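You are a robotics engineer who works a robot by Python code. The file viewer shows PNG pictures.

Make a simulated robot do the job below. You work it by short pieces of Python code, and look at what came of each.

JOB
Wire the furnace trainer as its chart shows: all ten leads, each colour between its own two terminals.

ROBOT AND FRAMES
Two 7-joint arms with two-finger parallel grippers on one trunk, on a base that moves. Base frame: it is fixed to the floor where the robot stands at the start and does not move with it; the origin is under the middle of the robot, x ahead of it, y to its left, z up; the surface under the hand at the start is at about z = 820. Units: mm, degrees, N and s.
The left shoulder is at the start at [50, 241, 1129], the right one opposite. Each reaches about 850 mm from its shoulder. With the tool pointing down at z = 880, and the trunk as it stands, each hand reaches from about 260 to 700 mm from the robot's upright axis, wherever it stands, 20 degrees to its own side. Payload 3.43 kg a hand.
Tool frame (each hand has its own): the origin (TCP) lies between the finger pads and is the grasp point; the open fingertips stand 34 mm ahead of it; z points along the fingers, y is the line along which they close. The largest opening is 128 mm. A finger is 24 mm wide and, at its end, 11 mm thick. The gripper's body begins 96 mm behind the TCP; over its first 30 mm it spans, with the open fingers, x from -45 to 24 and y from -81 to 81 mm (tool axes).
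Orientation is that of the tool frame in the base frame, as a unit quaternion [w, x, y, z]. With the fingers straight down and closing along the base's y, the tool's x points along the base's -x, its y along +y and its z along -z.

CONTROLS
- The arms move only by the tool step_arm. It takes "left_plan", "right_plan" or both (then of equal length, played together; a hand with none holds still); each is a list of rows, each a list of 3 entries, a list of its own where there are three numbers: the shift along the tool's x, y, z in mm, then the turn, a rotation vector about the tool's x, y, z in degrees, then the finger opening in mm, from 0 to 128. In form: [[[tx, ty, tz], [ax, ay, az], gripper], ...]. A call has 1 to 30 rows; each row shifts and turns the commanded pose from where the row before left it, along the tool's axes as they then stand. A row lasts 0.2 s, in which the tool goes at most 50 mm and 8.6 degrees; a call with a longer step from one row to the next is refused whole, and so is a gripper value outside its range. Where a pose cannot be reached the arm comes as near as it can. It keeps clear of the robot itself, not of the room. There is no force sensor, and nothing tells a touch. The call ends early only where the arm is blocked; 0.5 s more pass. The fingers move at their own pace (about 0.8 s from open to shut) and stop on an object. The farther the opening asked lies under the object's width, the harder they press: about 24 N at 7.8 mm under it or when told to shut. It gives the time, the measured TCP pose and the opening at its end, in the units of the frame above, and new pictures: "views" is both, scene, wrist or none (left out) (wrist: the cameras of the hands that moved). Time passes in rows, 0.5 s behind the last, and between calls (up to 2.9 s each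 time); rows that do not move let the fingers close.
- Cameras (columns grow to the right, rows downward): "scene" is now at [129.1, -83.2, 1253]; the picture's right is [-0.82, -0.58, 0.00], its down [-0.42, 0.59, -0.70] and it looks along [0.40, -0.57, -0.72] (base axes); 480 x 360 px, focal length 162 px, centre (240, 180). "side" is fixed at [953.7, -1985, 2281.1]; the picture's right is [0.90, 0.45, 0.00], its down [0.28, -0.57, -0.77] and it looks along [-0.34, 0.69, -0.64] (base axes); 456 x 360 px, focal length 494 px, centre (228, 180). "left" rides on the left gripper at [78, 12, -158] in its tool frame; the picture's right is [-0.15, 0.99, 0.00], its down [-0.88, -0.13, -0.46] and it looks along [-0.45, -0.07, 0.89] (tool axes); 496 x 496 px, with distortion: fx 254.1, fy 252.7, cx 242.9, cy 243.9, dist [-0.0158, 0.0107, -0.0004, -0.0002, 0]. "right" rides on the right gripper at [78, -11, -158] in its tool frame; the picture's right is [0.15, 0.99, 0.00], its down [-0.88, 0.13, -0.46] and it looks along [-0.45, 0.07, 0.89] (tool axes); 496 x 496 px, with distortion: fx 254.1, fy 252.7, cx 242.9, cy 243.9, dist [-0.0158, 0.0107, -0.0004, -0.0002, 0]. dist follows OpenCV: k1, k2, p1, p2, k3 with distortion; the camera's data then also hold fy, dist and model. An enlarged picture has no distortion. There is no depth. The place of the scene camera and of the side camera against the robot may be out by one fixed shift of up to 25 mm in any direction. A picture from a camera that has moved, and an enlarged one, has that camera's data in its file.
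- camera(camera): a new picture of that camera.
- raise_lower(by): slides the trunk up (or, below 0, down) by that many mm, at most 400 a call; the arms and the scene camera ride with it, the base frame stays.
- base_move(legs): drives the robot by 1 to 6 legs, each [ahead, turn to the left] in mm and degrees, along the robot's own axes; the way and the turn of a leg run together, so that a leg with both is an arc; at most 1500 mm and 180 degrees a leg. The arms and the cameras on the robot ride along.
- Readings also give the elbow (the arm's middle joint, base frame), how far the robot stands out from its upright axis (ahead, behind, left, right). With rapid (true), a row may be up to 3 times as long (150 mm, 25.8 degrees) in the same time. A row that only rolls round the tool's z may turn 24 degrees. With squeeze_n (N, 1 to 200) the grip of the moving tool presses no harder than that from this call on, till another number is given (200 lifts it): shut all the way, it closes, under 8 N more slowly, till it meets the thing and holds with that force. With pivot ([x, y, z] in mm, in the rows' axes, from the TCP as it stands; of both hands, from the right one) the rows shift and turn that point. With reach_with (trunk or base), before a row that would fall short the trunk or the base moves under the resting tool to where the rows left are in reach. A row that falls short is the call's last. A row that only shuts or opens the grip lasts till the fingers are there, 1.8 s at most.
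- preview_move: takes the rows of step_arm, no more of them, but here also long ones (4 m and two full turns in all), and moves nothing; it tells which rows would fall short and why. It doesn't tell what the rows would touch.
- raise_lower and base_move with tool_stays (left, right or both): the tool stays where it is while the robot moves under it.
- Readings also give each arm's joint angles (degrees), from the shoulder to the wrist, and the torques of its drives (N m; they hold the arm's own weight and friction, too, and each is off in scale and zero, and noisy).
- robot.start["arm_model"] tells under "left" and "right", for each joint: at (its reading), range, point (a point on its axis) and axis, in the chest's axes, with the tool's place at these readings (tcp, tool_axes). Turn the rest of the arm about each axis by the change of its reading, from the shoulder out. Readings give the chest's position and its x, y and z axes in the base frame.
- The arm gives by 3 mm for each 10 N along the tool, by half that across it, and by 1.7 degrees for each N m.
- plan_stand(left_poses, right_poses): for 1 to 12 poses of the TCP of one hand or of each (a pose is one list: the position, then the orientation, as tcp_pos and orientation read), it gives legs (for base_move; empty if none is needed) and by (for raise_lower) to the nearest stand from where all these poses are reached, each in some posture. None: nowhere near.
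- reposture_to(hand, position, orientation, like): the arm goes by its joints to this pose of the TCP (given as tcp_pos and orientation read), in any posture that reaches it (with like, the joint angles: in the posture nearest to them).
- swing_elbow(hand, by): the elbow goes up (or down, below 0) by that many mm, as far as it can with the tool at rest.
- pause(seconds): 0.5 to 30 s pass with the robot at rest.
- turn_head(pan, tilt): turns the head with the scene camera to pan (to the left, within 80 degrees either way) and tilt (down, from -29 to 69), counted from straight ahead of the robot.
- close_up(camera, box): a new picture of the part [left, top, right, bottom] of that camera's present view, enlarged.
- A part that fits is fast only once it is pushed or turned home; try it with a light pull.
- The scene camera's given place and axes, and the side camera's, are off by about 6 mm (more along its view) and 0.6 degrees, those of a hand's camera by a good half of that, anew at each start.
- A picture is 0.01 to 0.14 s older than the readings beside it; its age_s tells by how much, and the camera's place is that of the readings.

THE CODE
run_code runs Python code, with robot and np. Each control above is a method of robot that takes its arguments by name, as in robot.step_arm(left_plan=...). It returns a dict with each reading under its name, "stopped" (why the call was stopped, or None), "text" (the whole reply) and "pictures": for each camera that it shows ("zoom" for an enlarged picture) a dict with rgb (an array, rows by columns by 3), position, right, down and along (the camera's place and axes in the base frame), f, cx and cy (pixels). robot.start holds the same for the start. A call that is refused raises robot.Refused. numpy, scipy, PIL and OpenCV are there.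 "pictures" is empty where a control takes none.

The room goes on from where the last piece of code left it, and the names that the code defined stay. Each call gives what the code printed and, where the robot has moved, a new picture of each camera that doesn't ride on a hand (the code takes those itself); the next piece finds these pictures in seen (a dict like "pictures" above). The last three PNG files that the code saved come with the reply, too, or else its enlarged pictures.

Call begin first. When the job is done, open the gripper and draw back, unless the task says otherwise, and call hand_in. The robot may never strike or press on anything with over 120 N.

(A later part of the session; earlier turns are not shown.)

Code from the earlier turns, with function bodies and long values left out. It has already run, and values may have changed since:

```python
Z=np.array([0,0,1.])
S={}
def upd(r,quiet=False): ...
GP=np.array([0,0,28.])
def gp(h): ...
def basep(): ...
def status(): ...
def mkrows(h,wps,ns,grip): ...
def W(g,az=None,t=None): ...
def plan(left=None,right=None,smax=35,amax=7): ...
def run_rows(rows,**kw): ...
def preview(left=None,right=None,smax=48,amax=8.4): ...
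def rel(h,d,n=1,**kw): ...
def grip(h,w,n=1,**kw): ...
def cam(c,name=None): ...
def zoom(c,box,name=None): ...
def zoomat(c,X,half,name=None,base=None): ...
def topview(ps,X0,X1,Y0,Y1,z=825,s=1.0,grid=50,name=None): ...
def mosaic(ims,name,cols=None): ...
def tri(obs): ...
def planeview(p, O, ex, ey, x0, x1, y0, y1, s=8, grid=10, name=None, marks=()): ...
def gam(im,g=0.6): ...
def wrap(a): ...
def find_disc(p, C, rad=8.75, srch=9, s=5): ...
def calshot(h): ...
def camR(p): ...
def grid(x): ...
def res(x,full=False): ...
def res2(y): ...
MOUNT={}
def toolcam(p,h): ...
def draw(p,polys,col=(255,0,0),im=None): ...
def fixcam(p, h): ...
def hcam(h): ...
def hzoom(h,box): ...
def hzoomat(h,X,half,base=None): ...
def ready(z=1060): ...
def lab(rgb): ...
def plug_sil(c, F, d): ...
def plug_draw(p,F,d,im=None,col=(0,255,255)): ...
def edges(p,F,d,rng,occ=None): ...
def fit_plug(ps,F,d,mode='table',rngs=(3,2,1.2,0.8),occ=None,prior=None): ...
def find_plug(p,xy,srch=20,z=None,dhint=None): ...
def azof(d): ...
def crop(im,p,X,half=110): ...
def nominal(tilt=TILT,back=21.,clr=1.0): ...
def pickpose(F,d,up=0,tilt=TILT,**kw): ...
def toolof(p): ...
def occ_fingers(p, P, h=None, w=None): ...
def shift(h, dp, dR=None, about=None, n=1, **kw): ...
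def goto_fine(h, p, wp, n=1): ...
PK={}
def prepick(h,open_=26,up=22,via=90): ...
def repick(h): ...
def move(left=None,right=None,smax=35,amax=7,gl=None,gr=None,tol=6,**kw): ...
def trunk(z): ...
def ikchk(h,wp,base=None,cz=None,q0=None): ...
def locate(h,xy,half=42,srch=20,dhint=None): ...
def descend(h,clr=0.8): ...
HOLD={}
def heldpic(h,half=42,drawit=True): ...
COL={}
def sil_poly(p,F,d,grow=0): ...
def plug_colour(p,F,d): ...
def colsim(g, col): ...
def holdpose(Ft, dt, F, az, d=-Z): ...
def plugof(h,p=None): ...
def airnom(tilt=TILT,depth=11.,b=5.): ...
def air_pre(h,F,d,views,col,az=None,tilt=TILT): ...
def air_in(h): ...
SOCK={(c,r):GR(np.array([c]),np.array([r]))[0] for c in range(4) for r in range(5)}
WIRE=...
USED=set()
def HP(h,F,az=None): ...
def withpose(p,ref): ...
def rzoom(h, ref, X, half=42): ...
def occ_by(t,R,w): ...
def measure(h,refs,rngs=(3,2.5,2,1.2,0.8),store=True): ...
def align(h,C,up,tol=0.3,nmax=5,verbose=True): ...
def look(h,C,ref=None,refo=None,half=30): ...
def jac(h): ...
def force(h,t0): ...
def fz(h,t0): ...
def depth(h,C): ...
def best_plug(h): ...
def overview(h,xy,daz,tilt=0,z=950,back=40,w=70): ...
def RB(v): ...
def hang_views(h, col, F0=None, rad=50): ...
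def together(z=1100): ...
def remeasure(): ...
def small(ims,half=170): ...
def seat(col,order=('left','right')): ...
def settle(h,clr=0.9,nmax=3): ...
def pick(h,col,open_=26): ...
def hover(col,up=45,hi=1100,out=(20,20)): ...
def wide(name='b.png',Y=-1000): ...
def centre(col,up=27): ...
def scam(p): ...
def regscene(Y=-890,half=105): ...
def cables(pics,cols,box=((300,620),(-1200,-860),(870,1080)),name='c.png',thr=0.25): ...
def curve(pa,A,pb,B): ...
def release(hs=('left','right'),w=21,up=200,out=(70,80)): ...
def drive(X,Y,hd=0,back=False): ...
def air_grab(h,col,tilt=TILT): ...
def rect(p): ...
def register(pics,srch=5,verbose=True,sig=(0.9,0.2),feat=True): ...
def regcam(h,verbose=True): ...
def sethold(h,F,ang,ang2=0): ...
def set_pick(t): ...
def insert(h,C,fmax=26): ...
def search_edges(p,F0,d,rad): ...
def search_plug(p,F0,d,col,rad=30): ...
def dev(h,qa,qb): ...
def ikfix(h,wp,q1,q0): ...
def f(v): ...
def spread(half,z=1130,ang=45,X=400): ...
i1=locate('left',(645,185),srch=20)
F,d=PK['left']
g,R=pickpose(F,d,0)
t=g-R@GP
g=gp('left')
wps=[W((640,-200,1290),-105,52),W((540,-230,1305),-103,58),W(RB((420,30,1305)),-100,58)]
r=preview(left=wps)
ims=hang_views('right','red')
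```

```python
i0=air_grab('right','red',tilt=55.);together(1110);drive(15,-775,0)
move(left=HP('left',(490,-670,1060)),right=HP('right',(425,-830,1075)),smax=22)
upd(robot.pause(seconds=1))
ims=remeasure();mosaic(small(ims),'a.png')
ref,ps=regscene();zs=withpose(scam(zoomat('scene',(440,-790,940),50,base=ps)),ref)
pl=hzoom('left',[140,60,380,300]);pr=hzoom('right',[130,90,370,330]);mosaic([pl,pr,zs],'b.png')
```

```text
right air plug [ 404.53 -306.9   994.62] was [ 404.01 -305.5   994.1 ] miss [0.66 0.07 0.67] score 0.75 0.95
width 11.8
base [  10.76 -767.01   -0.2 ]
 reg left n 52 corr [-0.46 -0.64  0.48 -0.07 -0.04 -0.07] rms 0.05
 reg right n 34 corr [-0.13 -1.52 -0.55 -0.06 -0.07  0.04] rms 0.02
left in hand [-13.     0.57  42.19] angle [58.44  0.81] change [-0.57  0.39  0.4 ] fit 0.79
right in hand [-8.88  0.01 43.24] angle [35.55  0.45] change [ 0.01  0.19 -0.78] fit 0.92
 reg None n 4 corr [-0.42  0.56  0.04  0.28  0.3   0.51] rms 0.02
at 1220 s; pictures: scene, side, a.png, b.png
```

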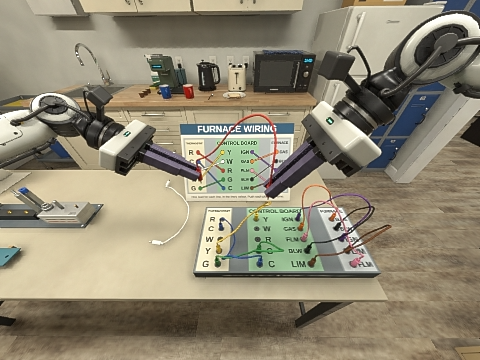

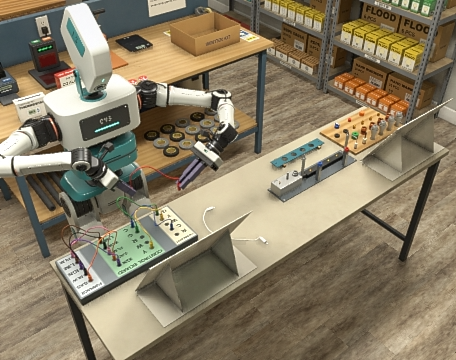

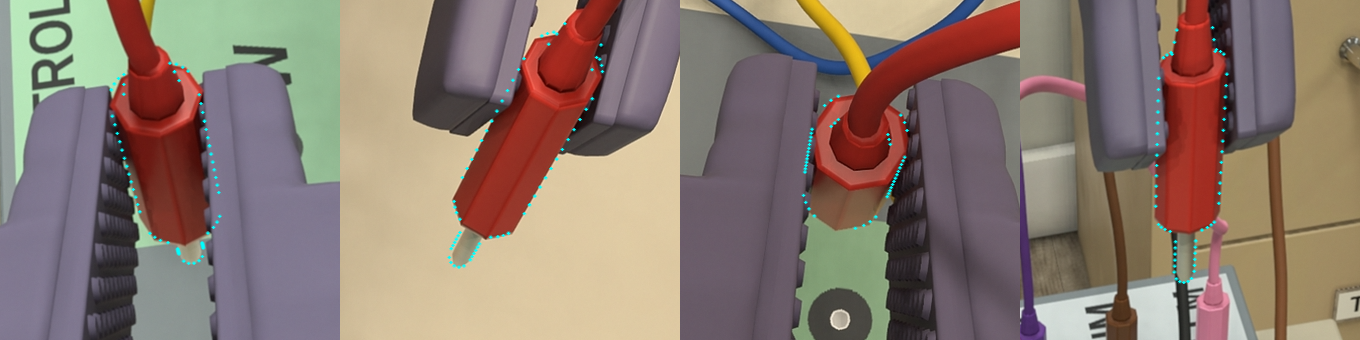

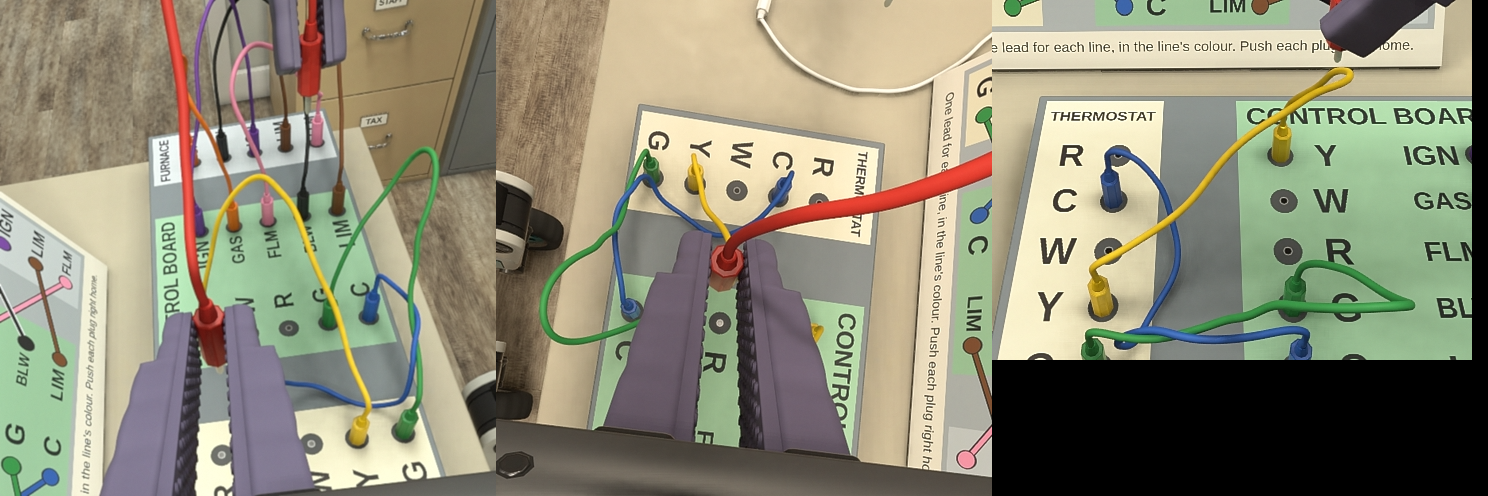

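```python
curve(pl,[(209,270),(222,220),(240,187),(260,177),(285,195),(310,250),(333,320),(360,390)],zs,[(290,135),(295,118),(320,100),(350,85),(360,75),(350,69),(325,83),(280,118),(235,160),(195,210),(140,248),(103,268)])
```

```text
(209, 270) [[500.0, -836.0, 933.0], [500.0, -837.0, 933.0], [499.0, -829.0, 940.0]]
(222, 220) [[484.0, -850.0, 970.0], [484.0, -842.0, 978.0], [481.0, -836.0, 979.0]]
(240, 187) [[468.0, -844.0, 1002.0]]
(260, 177) [[454.0, -843.0, 1009.0], [454.0, -836.0, 1014.0]]
(285, 195) [[440.0, -822.0, 1008.0], [440.0, -824.0, 1009.0], [440.0, -817.0, 1013.0]]
(310, 250) [[428.0, -789.0, 988.0]]
(333, 320) [[415.0, -760.0, 947.0]]
(360, 390) [[403.0, -718.0, 917.0]]
at 1220 s; pictures: none, as the robot has not moved
```

```python
move(left=HP('left',(505,-700,1080)),right=HP('right',(432,-872,1080)),smax=18)
move(left=HP('left',(507,-700,1000)),right=HP('right',(434,-872,945)),smax=12)
move(left=HP('left',(508,-698,950)),right=HP('right',(436,-840,915)),smax=10)
move(left=HP('left',(509,-700,905)),right=HP('right',(437,-824,902)),smax=10)
wide('b.png',Y=-790)
```

```text
at 1227 s; pictures: scene, side, b.png
```

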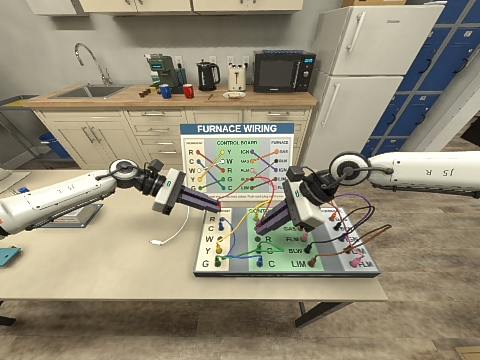

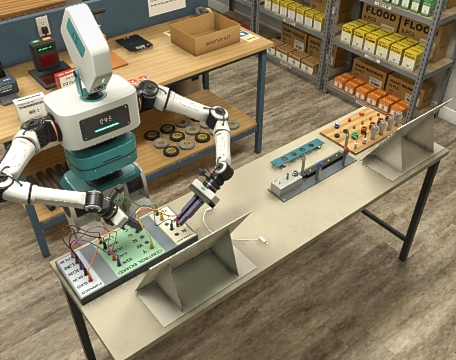

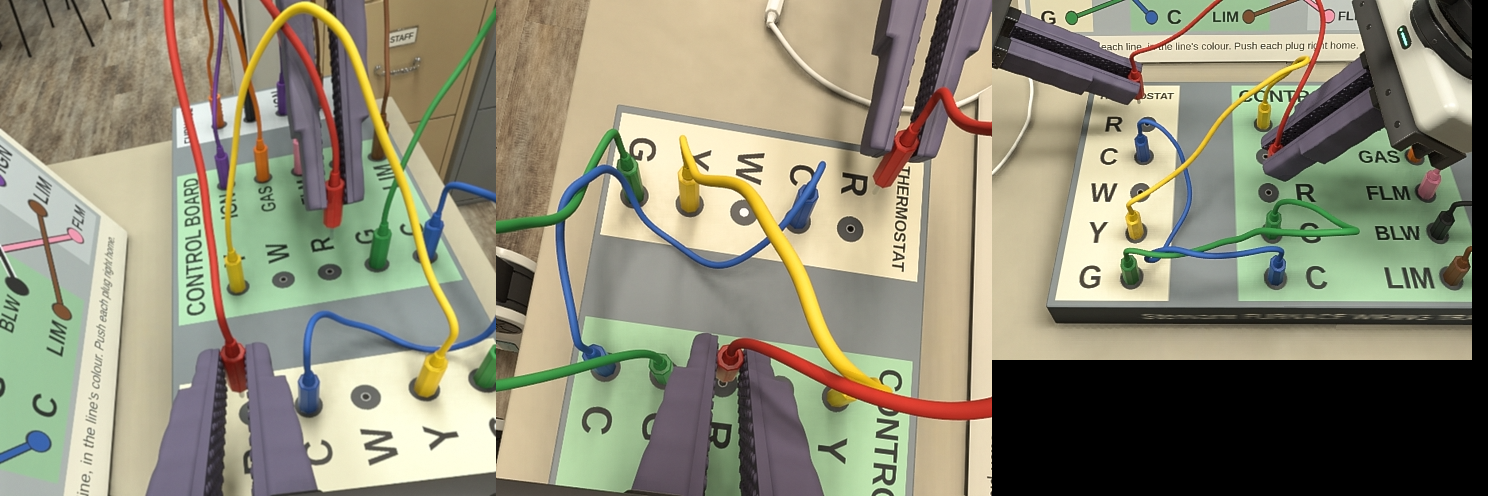

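```python
i0=centre('red')
assert max(PK['leftdt'],PK['rightdt'])<1.2
ok,ims=seat('red');mosaic(ims,'a.png')
```

```text
left in hand [-13.02   0.55  42.34] angle [58.55  1.3 ] change [ 0.02 -0.11 -0.1 ] fit 0.88
   tip change [-0.04  0.1   0.12]
right in hand [-8.89 -0.11 42.93] angle [36.01  0.17] change [-0.12 -0.19  0.25] fit 0.96
   tip change [-0.1  -0.19 -0.37]
left n48 start [ 0.54 -0.56 17.96] in [-0.15 -0.58 10.31] f4 6.31/7N 4.58/13N 0.53/12N 0.49/16N pull 0.51/-3N press [ 0.02 -0.57  0.52]/8N True
right n16 start [ 0.24 -0.25 16.57] in [ 0.32 -0.05  9.8 ] f2 4.77/6N 1.28/5N 0.16/9N 0.13/12N -0.17/16N -1.50/17N pull -1.43/-1N press [ 0.22  1.35 -1.44]/9N True
  left front face rel. socket [ 0.07 -0.77  0.54] lean [-0.3   0.21] grip 11.7
  right front face rel. socket [ 0.22  1.36 -1.48] lean [0.01 0.59] grip 11.7
at 1247 s; pictures: scene, side, a.png
```

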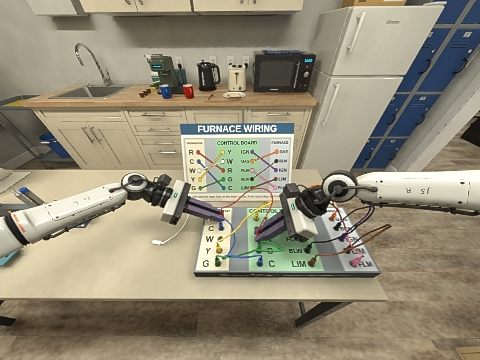

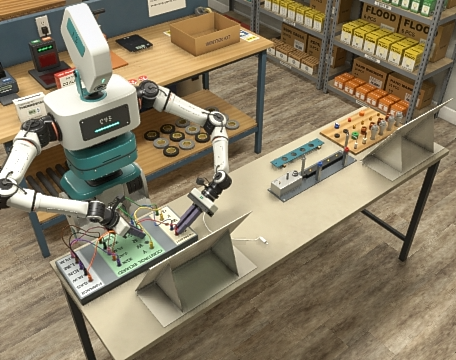

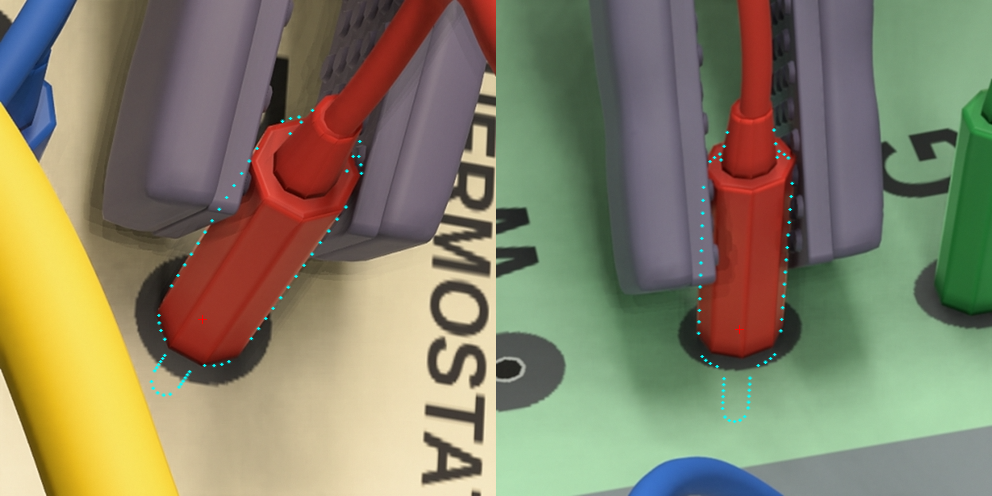

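```python
release(out=(70,55));USED.update(WIRE['red']);upd(robot.pause(seconds=1))
move(left=W((470,-650,1040),-90,45),right=W((440,-880,1110),90,30))
ref,ps=regscene();zs=withpose(scam(zoomat('scene',(440,-790,940),50,base=ps)),ref)
pl=hzoom('left',[120,30,380,290]);pr=hzoom('right',[130,90,370,330]);mosaic([pl,pr,zs],'b.png')
set_pick(45.);ready(1140);drive(20,-640,0);trunk(1200)
overview('left',(720,-440),0,tilt=-20,z=940,back=-25)
i1=locate('left',(720,-440),srch=25);mosaic([hcam('left'),i1],'a.png')
```

```text
reg None n 2 corr [-1.54  2.25 -0.66  0.12  0.18  0.42] rms 0.0
base [  21.19 -645.75   -0.9 ]
left plug [ 733.61 -438.66  825.6 ] az 0.5 fit 0.87
at 1268 s; pictures: scene, side, b.png, a.png
```

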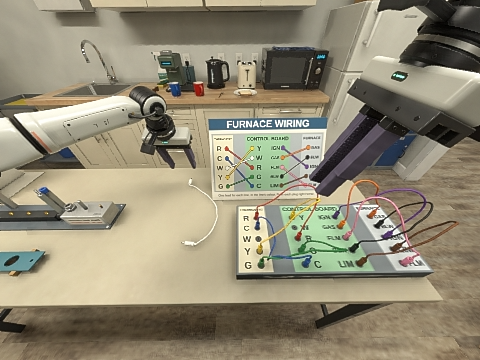

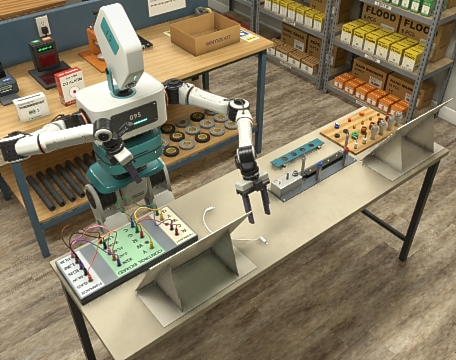

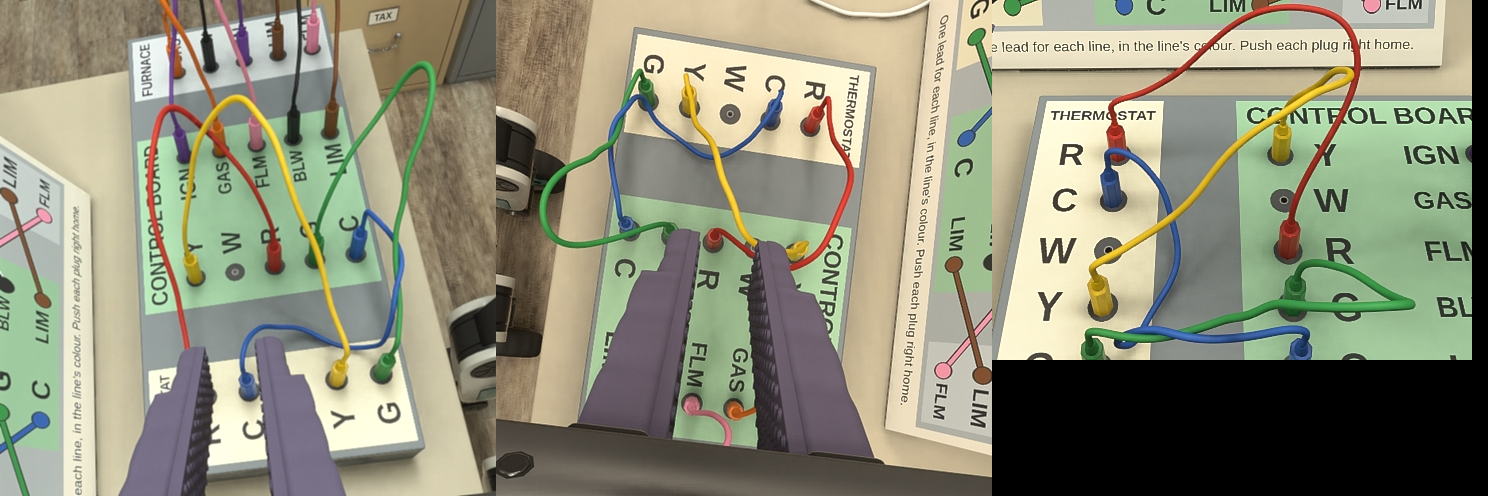

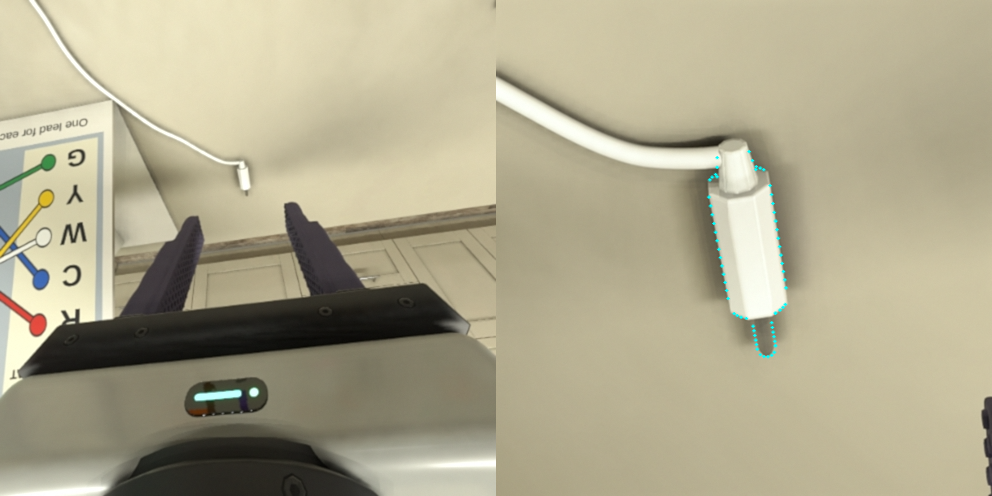

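```python
curve(pl,[(268,225),(245,180),(215,135),(185,112),(165,112),(156,160),(160,230)],zs,[(298,215),(315,180),(345,130),(364,80),(358,40),(330,12),(295,8),(250,22),(200,65)])
wcol=COL['white'].copy()
ims=pick('left','white');COL['white']=wcol
g=gp('left')
move(left=[W(g+[0,0,35],180,-45),W((670,-440,950),185,-30),W((570,-450,1080),210,0)],right=[W(RB((330,-120,1110)),90,25)]*3,smax=18)
trunk(1222)
move(left=[W((470,-455,1240),250,30),W(RB((420,160,1335)),-91,45)],smax=16)
upd(robot.pause(seconds=5))
z=zoom('scene',[100,0,340,300]);mosaic(small(ims)+[z],'a.png');status()
```

```text
(268, 225) [[440.0, -824.0, 912.0]]
(245, 180) [[455.0, -839.0, 946.0], [455.0, -766.0, 1024.0]]
(215, 135) [[471.0, -852.0, 976.0], [473.0, -853.0, 981.0], [468.0, -786.0, 1037.0]]
(185, 112) [[488.0, -852.0, 998.0], [488.0, -851.0, 1001.0], [484.0, -811.0, 1032.0]]
(165, 112) [[498.0, -835.0, 1015.0], [493.0, -815.0, 1028.0]]
(156, 160) [[518.0, -863.0, 954.0], [507.0, -809.0, 1006.0]]
(160, 230) [[536.0, -869.0, 870.0], [513.0, -781.0, 978.0]]
left refit: along 3.33 across 0.45 daz -0.13 fit 0.82
left plug estimate [ 734.25 -438.06  827.  ]
corner z 821.234590382087 plug in tool [-8.8  -0.49 46.55] nominal [-6.93  0.   46.14]
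  plug in tool [-7.33 -0.89 48.03] move needed [ 1.63 -0.87 -0.96] corner z 821.2 fit 0.89
  plug in tool [-5.84  0.02 46.26] move needed [-0.68  0.02 -0.75] corner z 822.1 fit 0.91
  plug in tool [-6.46 -1.27 47.18] move needed [ 0.41 -1.27 -0.97] corner z 822.5 fit 0.86
  plug in tool [-8.68  0.69 46.42] move needed [1.43 0.71 1.13] corner z 819.7 fit 0.99
width 11.0
left gp [ 442.06 -493.02 1335.07] az/tilt/roll [-90.91  45.19   0.11] grip 11.0 q [121.  53. -78.  82. -38.  96. -38.] elb [ 254. -174. 1332.]
right gp [ 349.47 -773.42 1130.35] az/tilt/roll [90.04 25.12  0.13] grip 20.6 q [123.  59. -96. 125. -53.  75. -24.] elb [  217. -1147.  1317.]
base [  21.1  -645.79   -0.9 ] chest z 1222.3 t 1289.5
at 1289 s; pictures: scene, side, a.png
```

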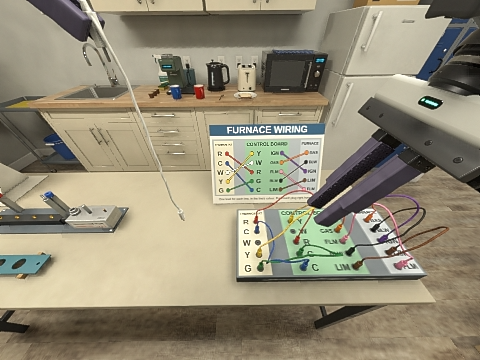

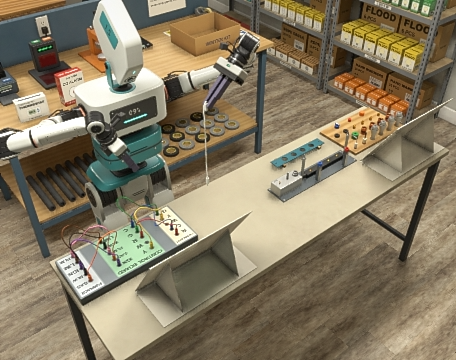

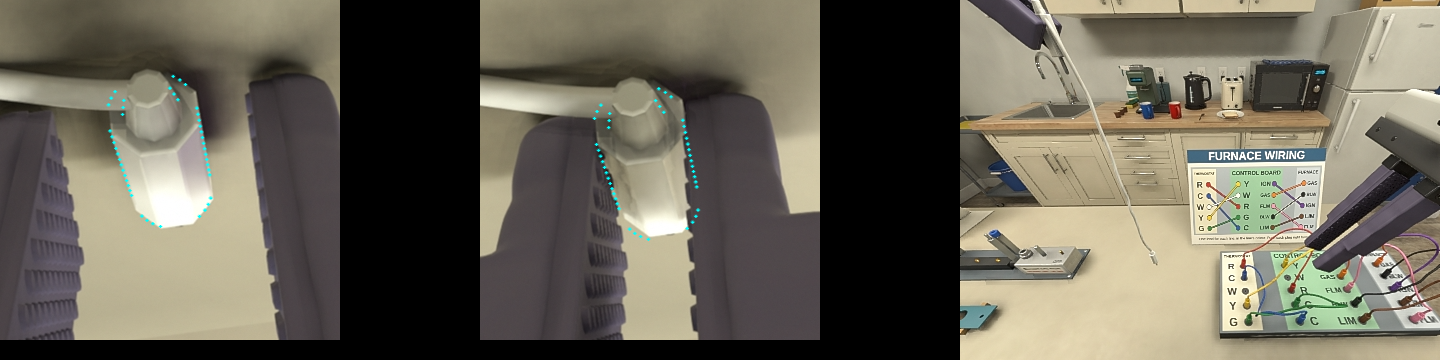

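```python
move(left=W(RB((420,190,1345)),-91,45),smax=10);upd(robot.pause(seconds=4))
F0=plugof('left')[0]+[0,-18,-342]
ims=hang_views('right','white',F0=F0,rad=25);mosaic(ims,'a.png')
```

```text
scores 0.8936323601082989 0.9435339873599025 miss [0.02 0.02] F [ 447.51 -475.75  988.01] d [-0.    0.01 -1.  ] fit 0.87 off [ 2.65 10.55  2.72]
at 1301 s; pictures: scene, side, a.png
```

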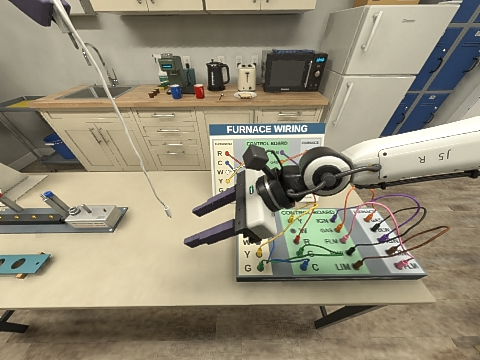

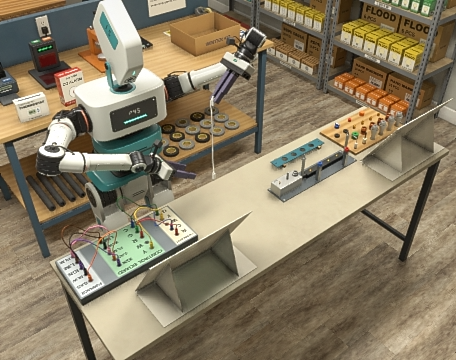

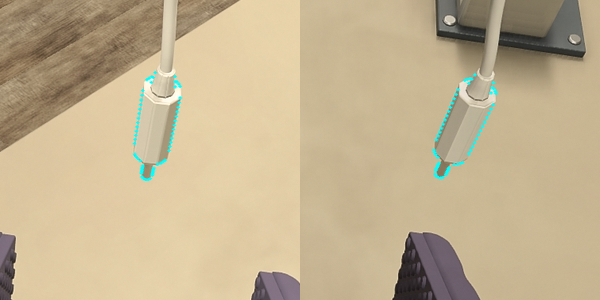

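```python
i0=air_grab('right','white',tilt=55.)
a=basep()[2]
move(left=HP('left',RB((420,215,1150)),-90+a),right=HP('right',RB((420,100,1100)),90+a),smax=18)
move(left=HP('left',RB((410,190,1010)),-90+a),right=HP('right',RB((410,100,1235)),90+a),smax=15)
move(left=HP('left',RB((410,130,1120)),-90+a),right=HP('right',RB((410,-20,1130)),90+a),smax=18)
move(left=HP('left',RB((410,80,1125)),-90+a),right=HP('right',RB((410,-80,1125)),90+a),smax=18)
drive(15,-775,0)
move(left=HP('left',(425,-665,1075)),right=HP('right',(490,-840,1085)),smax=18)
upd(robot.pause(seconds=1))
ims=remeasure();mosaic(small(ims),'a.png');wide('b.png',Y=-800)
```

```text
right air plug [ 448.32 -475.88  988.41] was [ 447.51 -475.75  988.01] miss [0.49 0.25 0.32] score 0.92 0.89
width 11.0
base [  12.24 -780.12    1.4 ]
 reg left n 62 corr [-0.61  0.17  0.77 -0.15 -0.04 -0.05] rms 0.04
 reg right n 35 corr [-0.47  0.12 -0.34 -0.02 -0.02  0.02] rms 0.03
left in hand [-9.15  0.59 45.27] angle [48.02  0.18] change [-0.59  1.15  0.48] fit 0.8
right in hand [-7.45 -0.24 43.12] angle [36.04 -0.87] change [-0.24  1.29  0.14] fit 0.86
at 1327 s; pictures: scene, side, a.png, b.png
```

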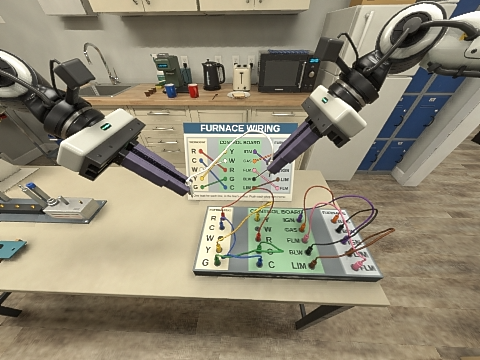

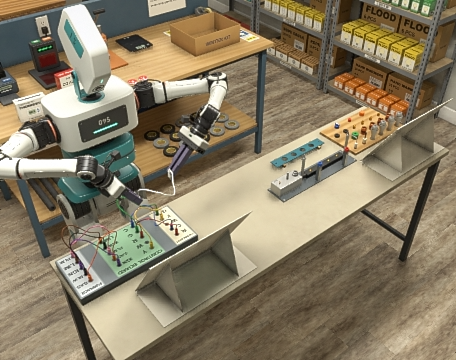

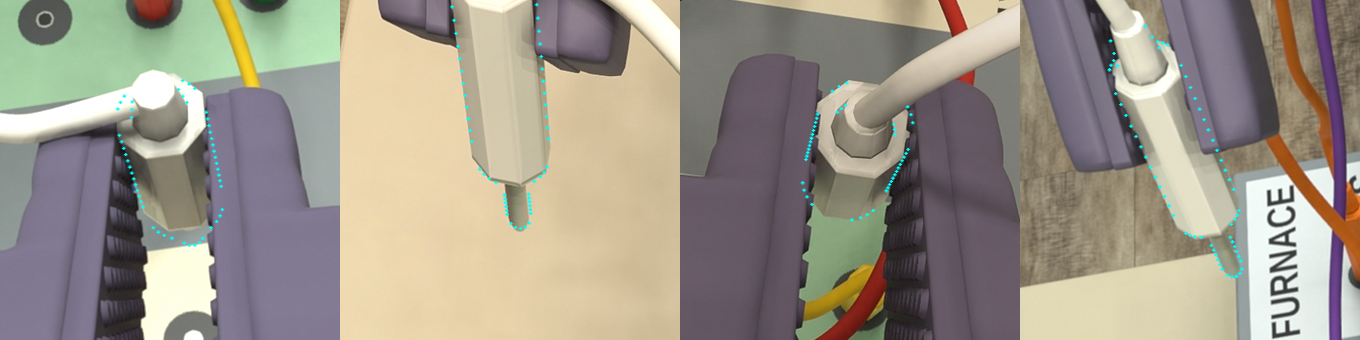

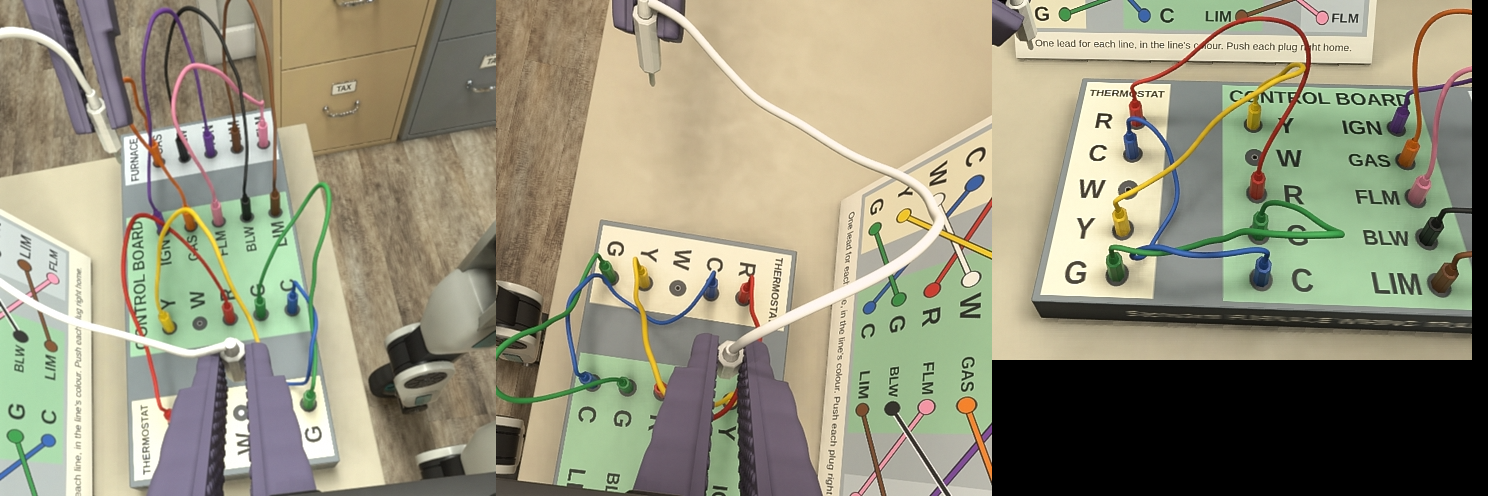

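```python
move(left=HP('left',(425,-690,1075)),right=HP('right',(500,-840,1075)),smax=18);upd(robot.pause(seconds=1))
sethold('left',[-7.6,0.25,45.8],45.3,0)
refs={h:regcam(h) for h in('left','right')}
ims=measure('left',refs,rngs=(1.5,1.5,1.2,0.8))+measure('right',refs,rngs=(1.2,0.8));mosaic(ims[:2],'a.png');mosaic(small(ims[2:]),'b.png')
```

```text
reg left n 51 corr [-0.96  0.3   0.17 -0.01 -0.05 -0.06] rms 0.04
 reg right n 34 corr [-0.21  0.03 -0.85  0.02 -0.06  0.07] rms 0.02
left in hand [-7.18  0.26 45.19] angle [46.03  0.44] change [-0.01  0.18  0.72] fit 0.8
right in hand [-7.61 -0.34 43.26] angle [35.83 -0.59] change [-0.11 -0.04 -0.21] fit 0.85
at 1329 s; pictures: scene, side, a.png, b.png
```

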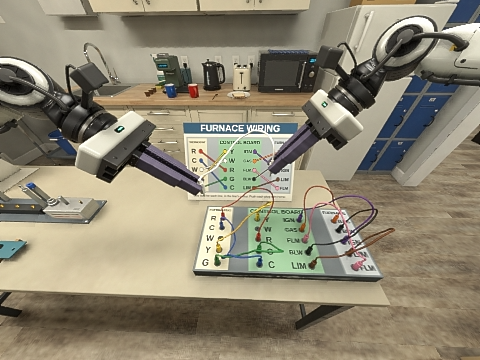

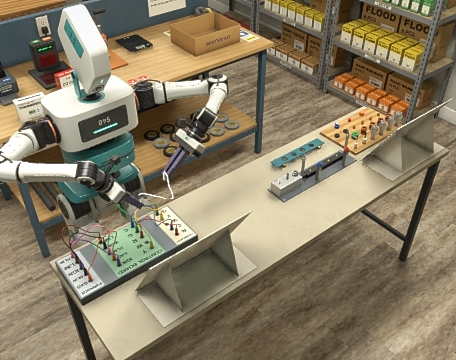

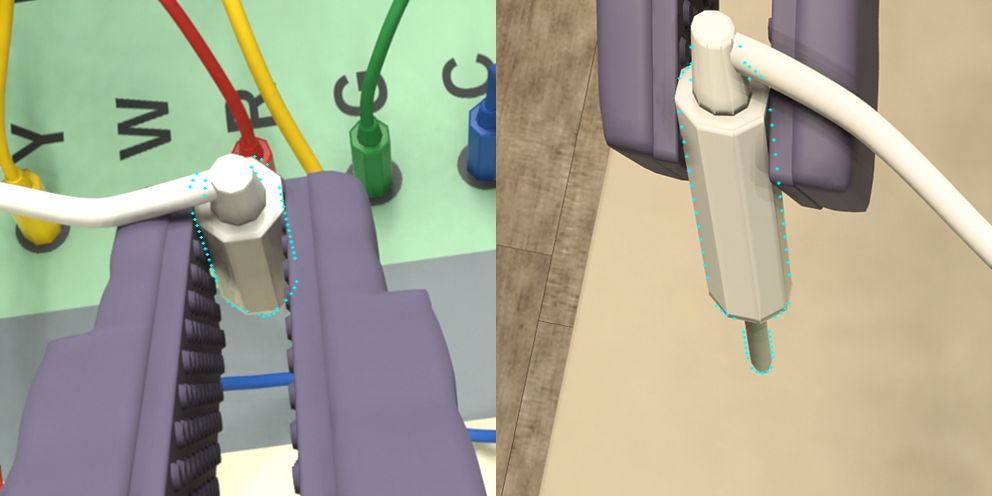

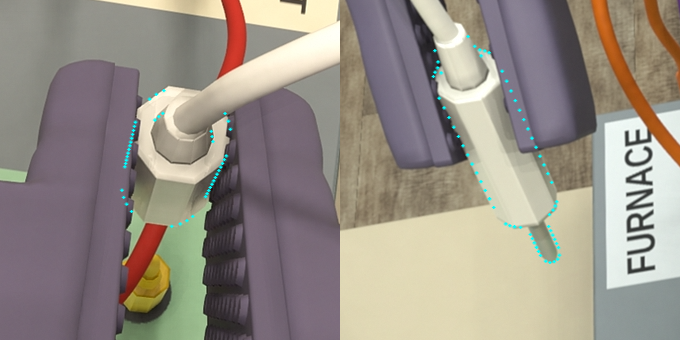

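```python
move(left=HP('left',(437,-700,1070)),right=HP('right',(470,-882,1075)),smax=18)
move(left=HP('left',(437,-700,1040)),right=HP('right',(470,-882,925)),smax=12);z1=zoom('scene',[170,150,330,270])
move(left=HP('left',(437,-700,1020)),right=HP('right',(472,-850,893)),smax=10)
move(left=HP('left',(437,-695,1000)),right=HP('right',(473,-824,888)),smax=8);z2=zoom('scene',[170,150,330,270])
move(left=[HP('left',(437,-688,940)),HP('left',(437,-695,905))],smax=10)
mosaic([z1,z2],'a.png');wide('b.png',Y=-790)
```

```text
at 1340 s; pictures: scene, side, a.png, b.png
```

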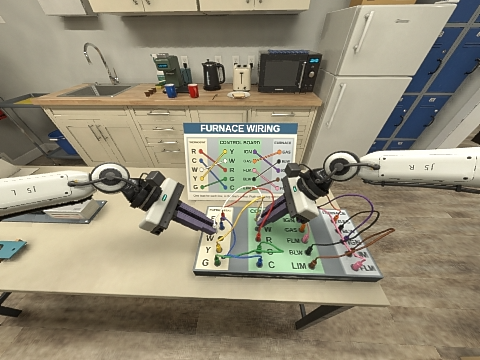

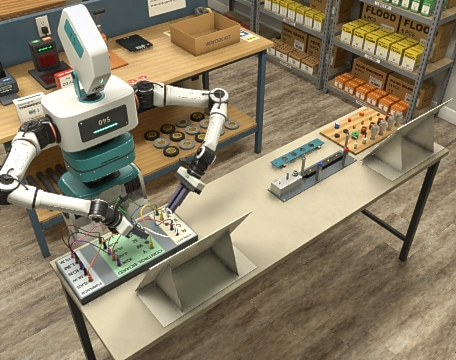

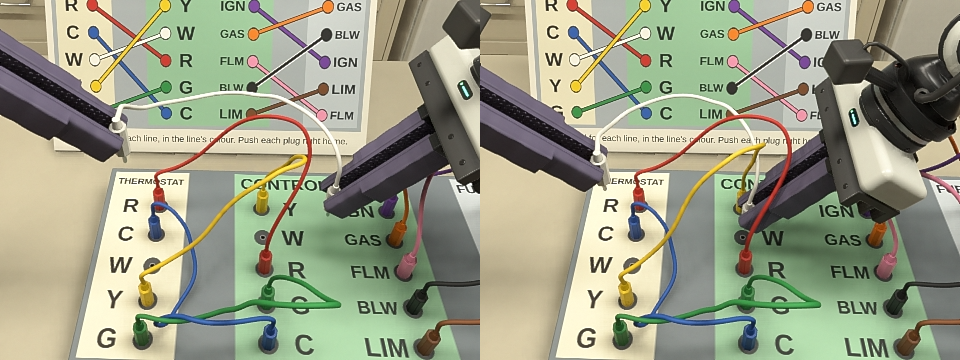

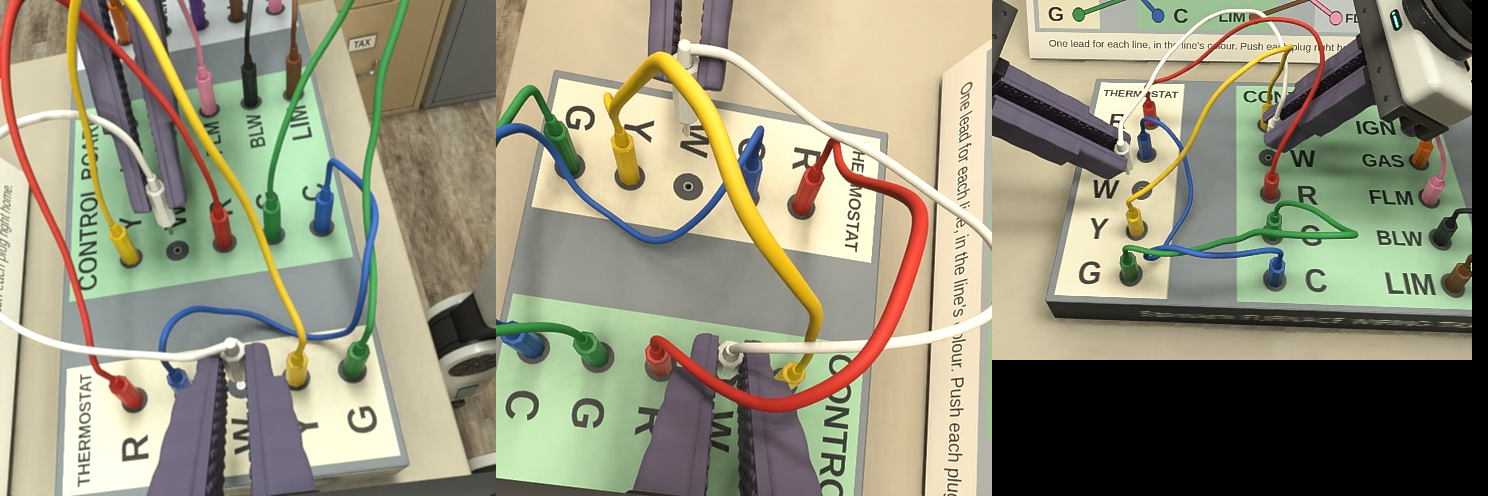

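```python
old=dict(HOLD)
i0=centre('white',up=24);mosaic(small(i0),'b.png')
for h in('left','right'):
    if PK[h+'dt']>0.8: HOLD[h]=old[h];print('kept earlier fit',h)
ok,ims=seat('white',order=('right','left'));mosaic(ims,'a.png')
```

```text
left in hand [-7.2   0.27 45.39] angle [46.13 -0.36] change [-0.01 -0.13 -0.15] fit 0.8
   tip change [-0.04 -0.19  0.19]
right in hand [-7.6  -0.37 43.11] angle [35.86 -0.73] change [-0.02 -0.08  0.13] fit 0.93
   tip change [ 0.01 -0.06 -0.15]
right n22 start [-0.18 -0.28 16.58] in [-0.22 -0.27  9.84] f1 5.37/5N 1.36/7N -0.13/9N -0.11/13N pull -0.16/1N press [-0.03 -0.22 -0.15]/7N True
left n34 start [-0.44 -0.27 16.97] in [ 0.17  0.16 10.17] f5 5.45/11N 1.47/13N 0.27/15N 0.25/22N pull 0.28/-4N press [0.1  0.16 0.27]/10N True
  right front face rel. socket [-0.03 -0.19 -0.11] lean [-0.2   0.21] grip 11.0
  left front face rel. socket [0.14 0.12 0.24] lean [ 0.13 -0.19] grip 11.0
at 1357 s; pictures: scene, side, b.png, a.png
```

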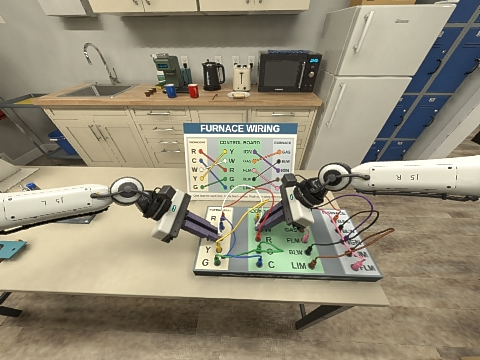

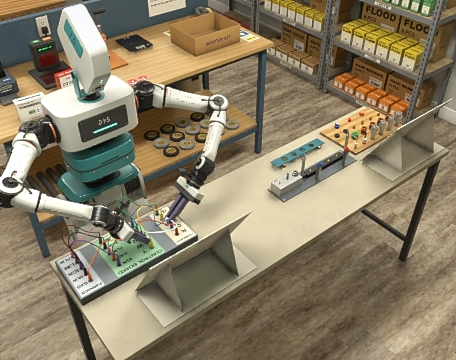

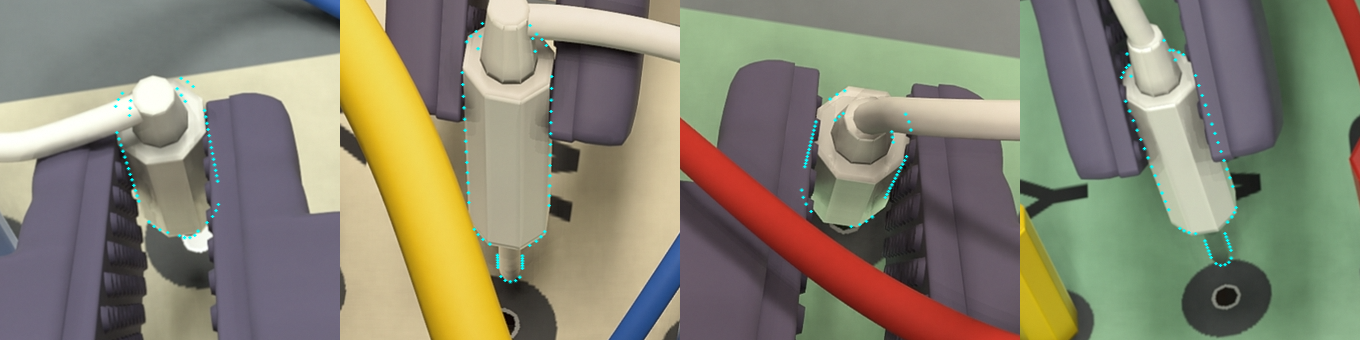

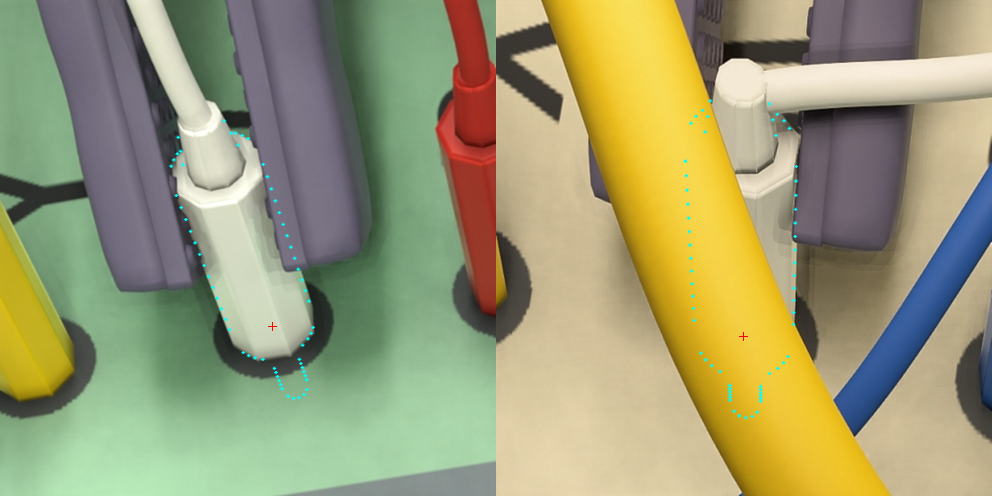

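```python
release(out=(70,62),up=230);USED.update(WIRE['white']);upd(robot.pause(seconds=2))
NAME={k:c for c,ks in WIRE.items() for k in ks};RES={}
def inspect(h,col):
    ref=regcam(h,False);ims=[];out=[]
    for r_ in range(5):
        C=SOCK[(col,r_)];z=rzoom(h,ref,C+Z*14,42)
        F,d,qy=fit_plug([z],C.copy(),-Z,mode='free',rngs=(2.5,1.5,1.0,0.8),prior=[0.05,0.05,3,0.3,0.3,0.01,.3])
        im=crop(plug_draw(z,C,-Z),z,C+Z*14,120);ims.append(im);out.append((NAME[(col,r_)],round(float(F[2]-C[2]),2),round(float(qy),2)))
    print('column',col,'n',ref['nreg'],out);return ims
move(left=W((437,-590,960),-90,45),right=W((400,-900,1130),90,30))
I0=inspect('left',0)
move(left=W((400,-600,1110),-90,40),right=W((437,-1010,1085),90,45))
I1=inspect('right',1)
mosaic(I0+I1,'a.png',5)
```

```text
column 0 n 51 [('red', 0.23, 0.87), ('blue', 0.02, 0.92), ('white', -0.17, 0.92), ('yellow', -0.19, 0.97), ('green', 0.46, 0.93)]
column 1 n 39 [('yellow', 0.32, 0.99), ('white', 0.16, 0.99), ('red', 0.32, 0.97), ('green', -0.07, 1.0), ('blue', -0.16, 0.95)]
at 1366 s; pictures: scene, side, a.png
```

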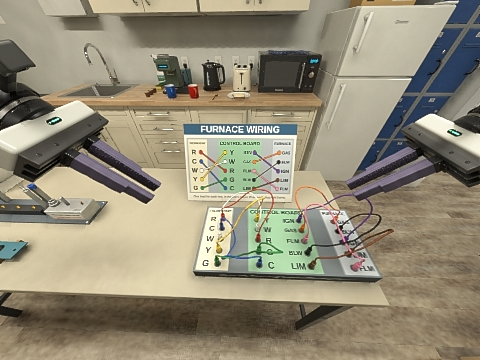

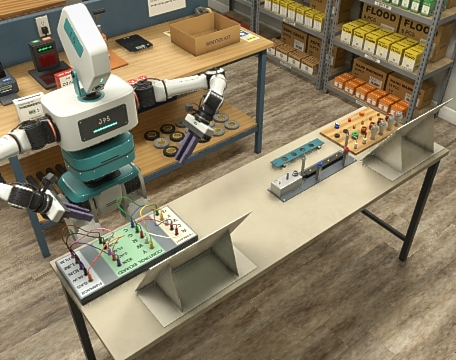

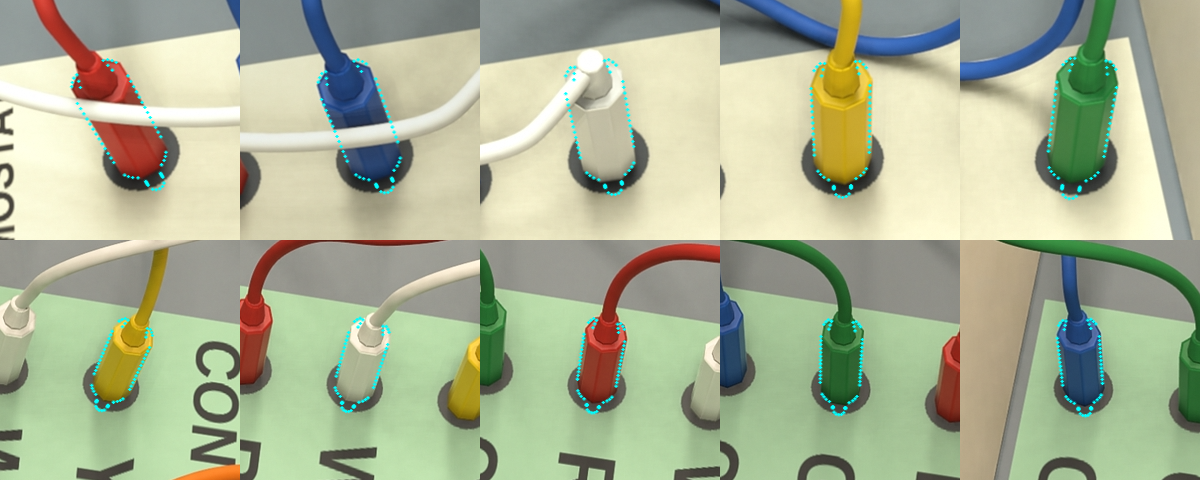

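```python
move(left=W((437,-770,1085),-90,45),right=W((437,-1230,1075),90,45))
I2=inspect('left',2)
move(right=W((437,-1225,990),90,45))
I3=inspect('right',3)
mosaic(I2+I3,'a.png',5)
move(right=W((400,-1200,1130),90,35),left=W((400,-560,1130),-90,35))
z1=zoom('scene',[180,180,295,285]);z2=zoom('scene',[275,180,405,285]);z3=zoom('scene',[180,120,300,210]);mosaic([z1,z2,z3],'b.png')
```

```text
column 2 n 46 [('purple', -0.28, 0.92), ('orange', -0.17, 0.99), ('pink', -0.02, 1.0), ('black', -0.29, 0.98), ('brown', 0.18, 0.96)]
column 3 n 52 [('orange', 0.28, 0.97), ('black', 0.35, 0.87), ('purple', 0.34, 0.91), ('brown', 0.69, 0.9), ('pink', 0.12, 0.97)]
at 1371 s; pictures: scene, side, a.png, b.png
```

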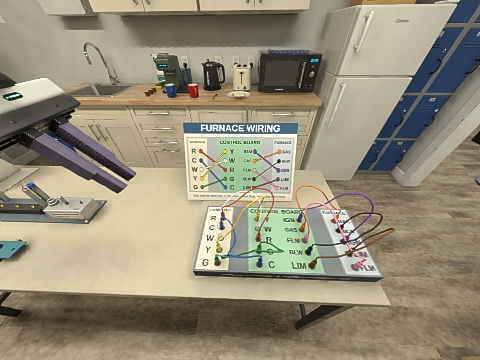

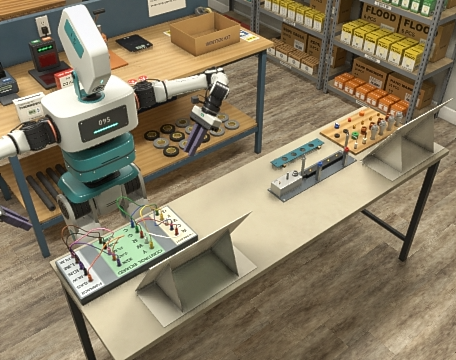

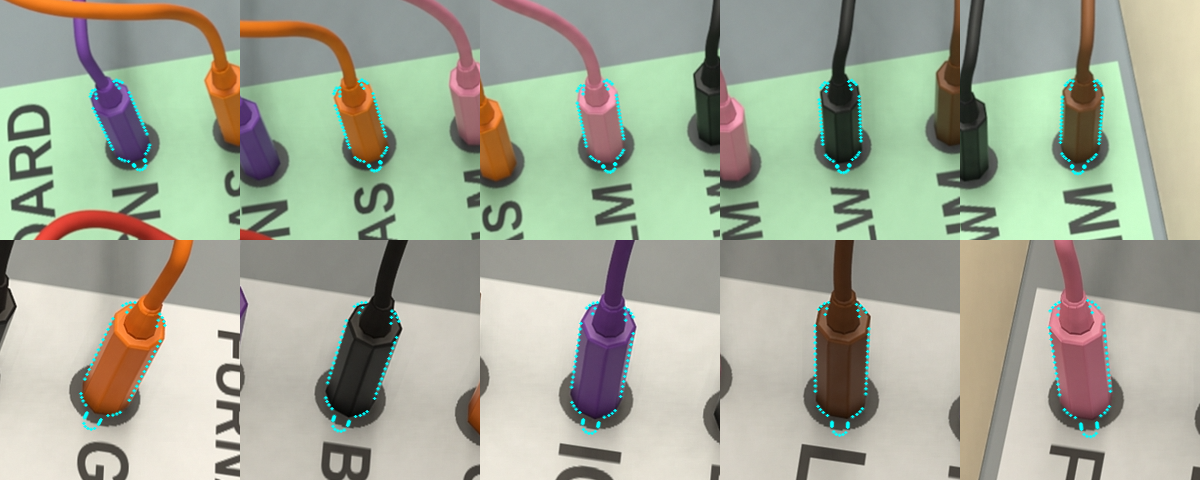

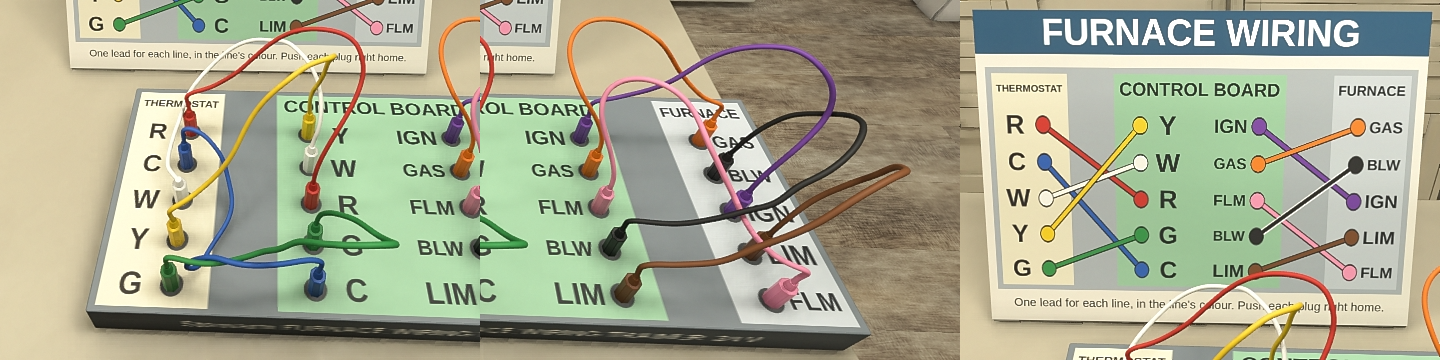

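```python
wps=[W((420,-1240,1020),90,60),W((420,-1235,905),90,78)]
r=preview(right=wps)
if 'every row' not in r['text']:
    ready(1140);drive(15,-1000,0);r=preview(right=wps)
assert 'every row' in r['text']
move(right=wps,gr=90);upd(robot.pause(seconds=1))
I3=inspect('right',3);mosaic(I3,'a.png');status()
```

```text
right hand would fall short: row 6, 7 (row 6: joint 6 at its end (1 is at the shoulder); short by 18.0 mm and 3.0 degrees; no clear posture reaches the last pose from here; it does with the base 100.0 mm ahead and 0.0 to the left and the trunk moved by -150.0; it does with the tool turned by [-21.0, 5.0, -21.0] degrees about the base axes; with reach_with the robot looks for a place from which the rows are in reach)
base [   16.26 -1001.46    -0.4 ]
every row is in reach
column 3 n 29 [('orange', -0.07, 0.96), ('black', -0.11, 0.9), ('purple', -0.03, 0.93), ('brown', -2.03, 0.87), ('pink', -0.09, 0.93)]
left gp [ 395.45 -866.13 1142.15] az/tilt/roll [-90.34  19.76   0.24] grip 21.0 q [109.  53. -81. 113. -61.  89. -24.] elb [ 257. -527. 1298.]
right gp [  418.5  -1234.17   906.44] az/tilt/roll [89.93 77.91  0.1 ] grip 89.4 q [  59.   66.  -99.   75.   -6.   73. -128.] elb [  186. -1519.  1150.]
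base [   16.3  -1001.55    -0.4 ] chest z 1227.3 t 1388.2
at 1388 s; pictures: scene, side, a.png
```

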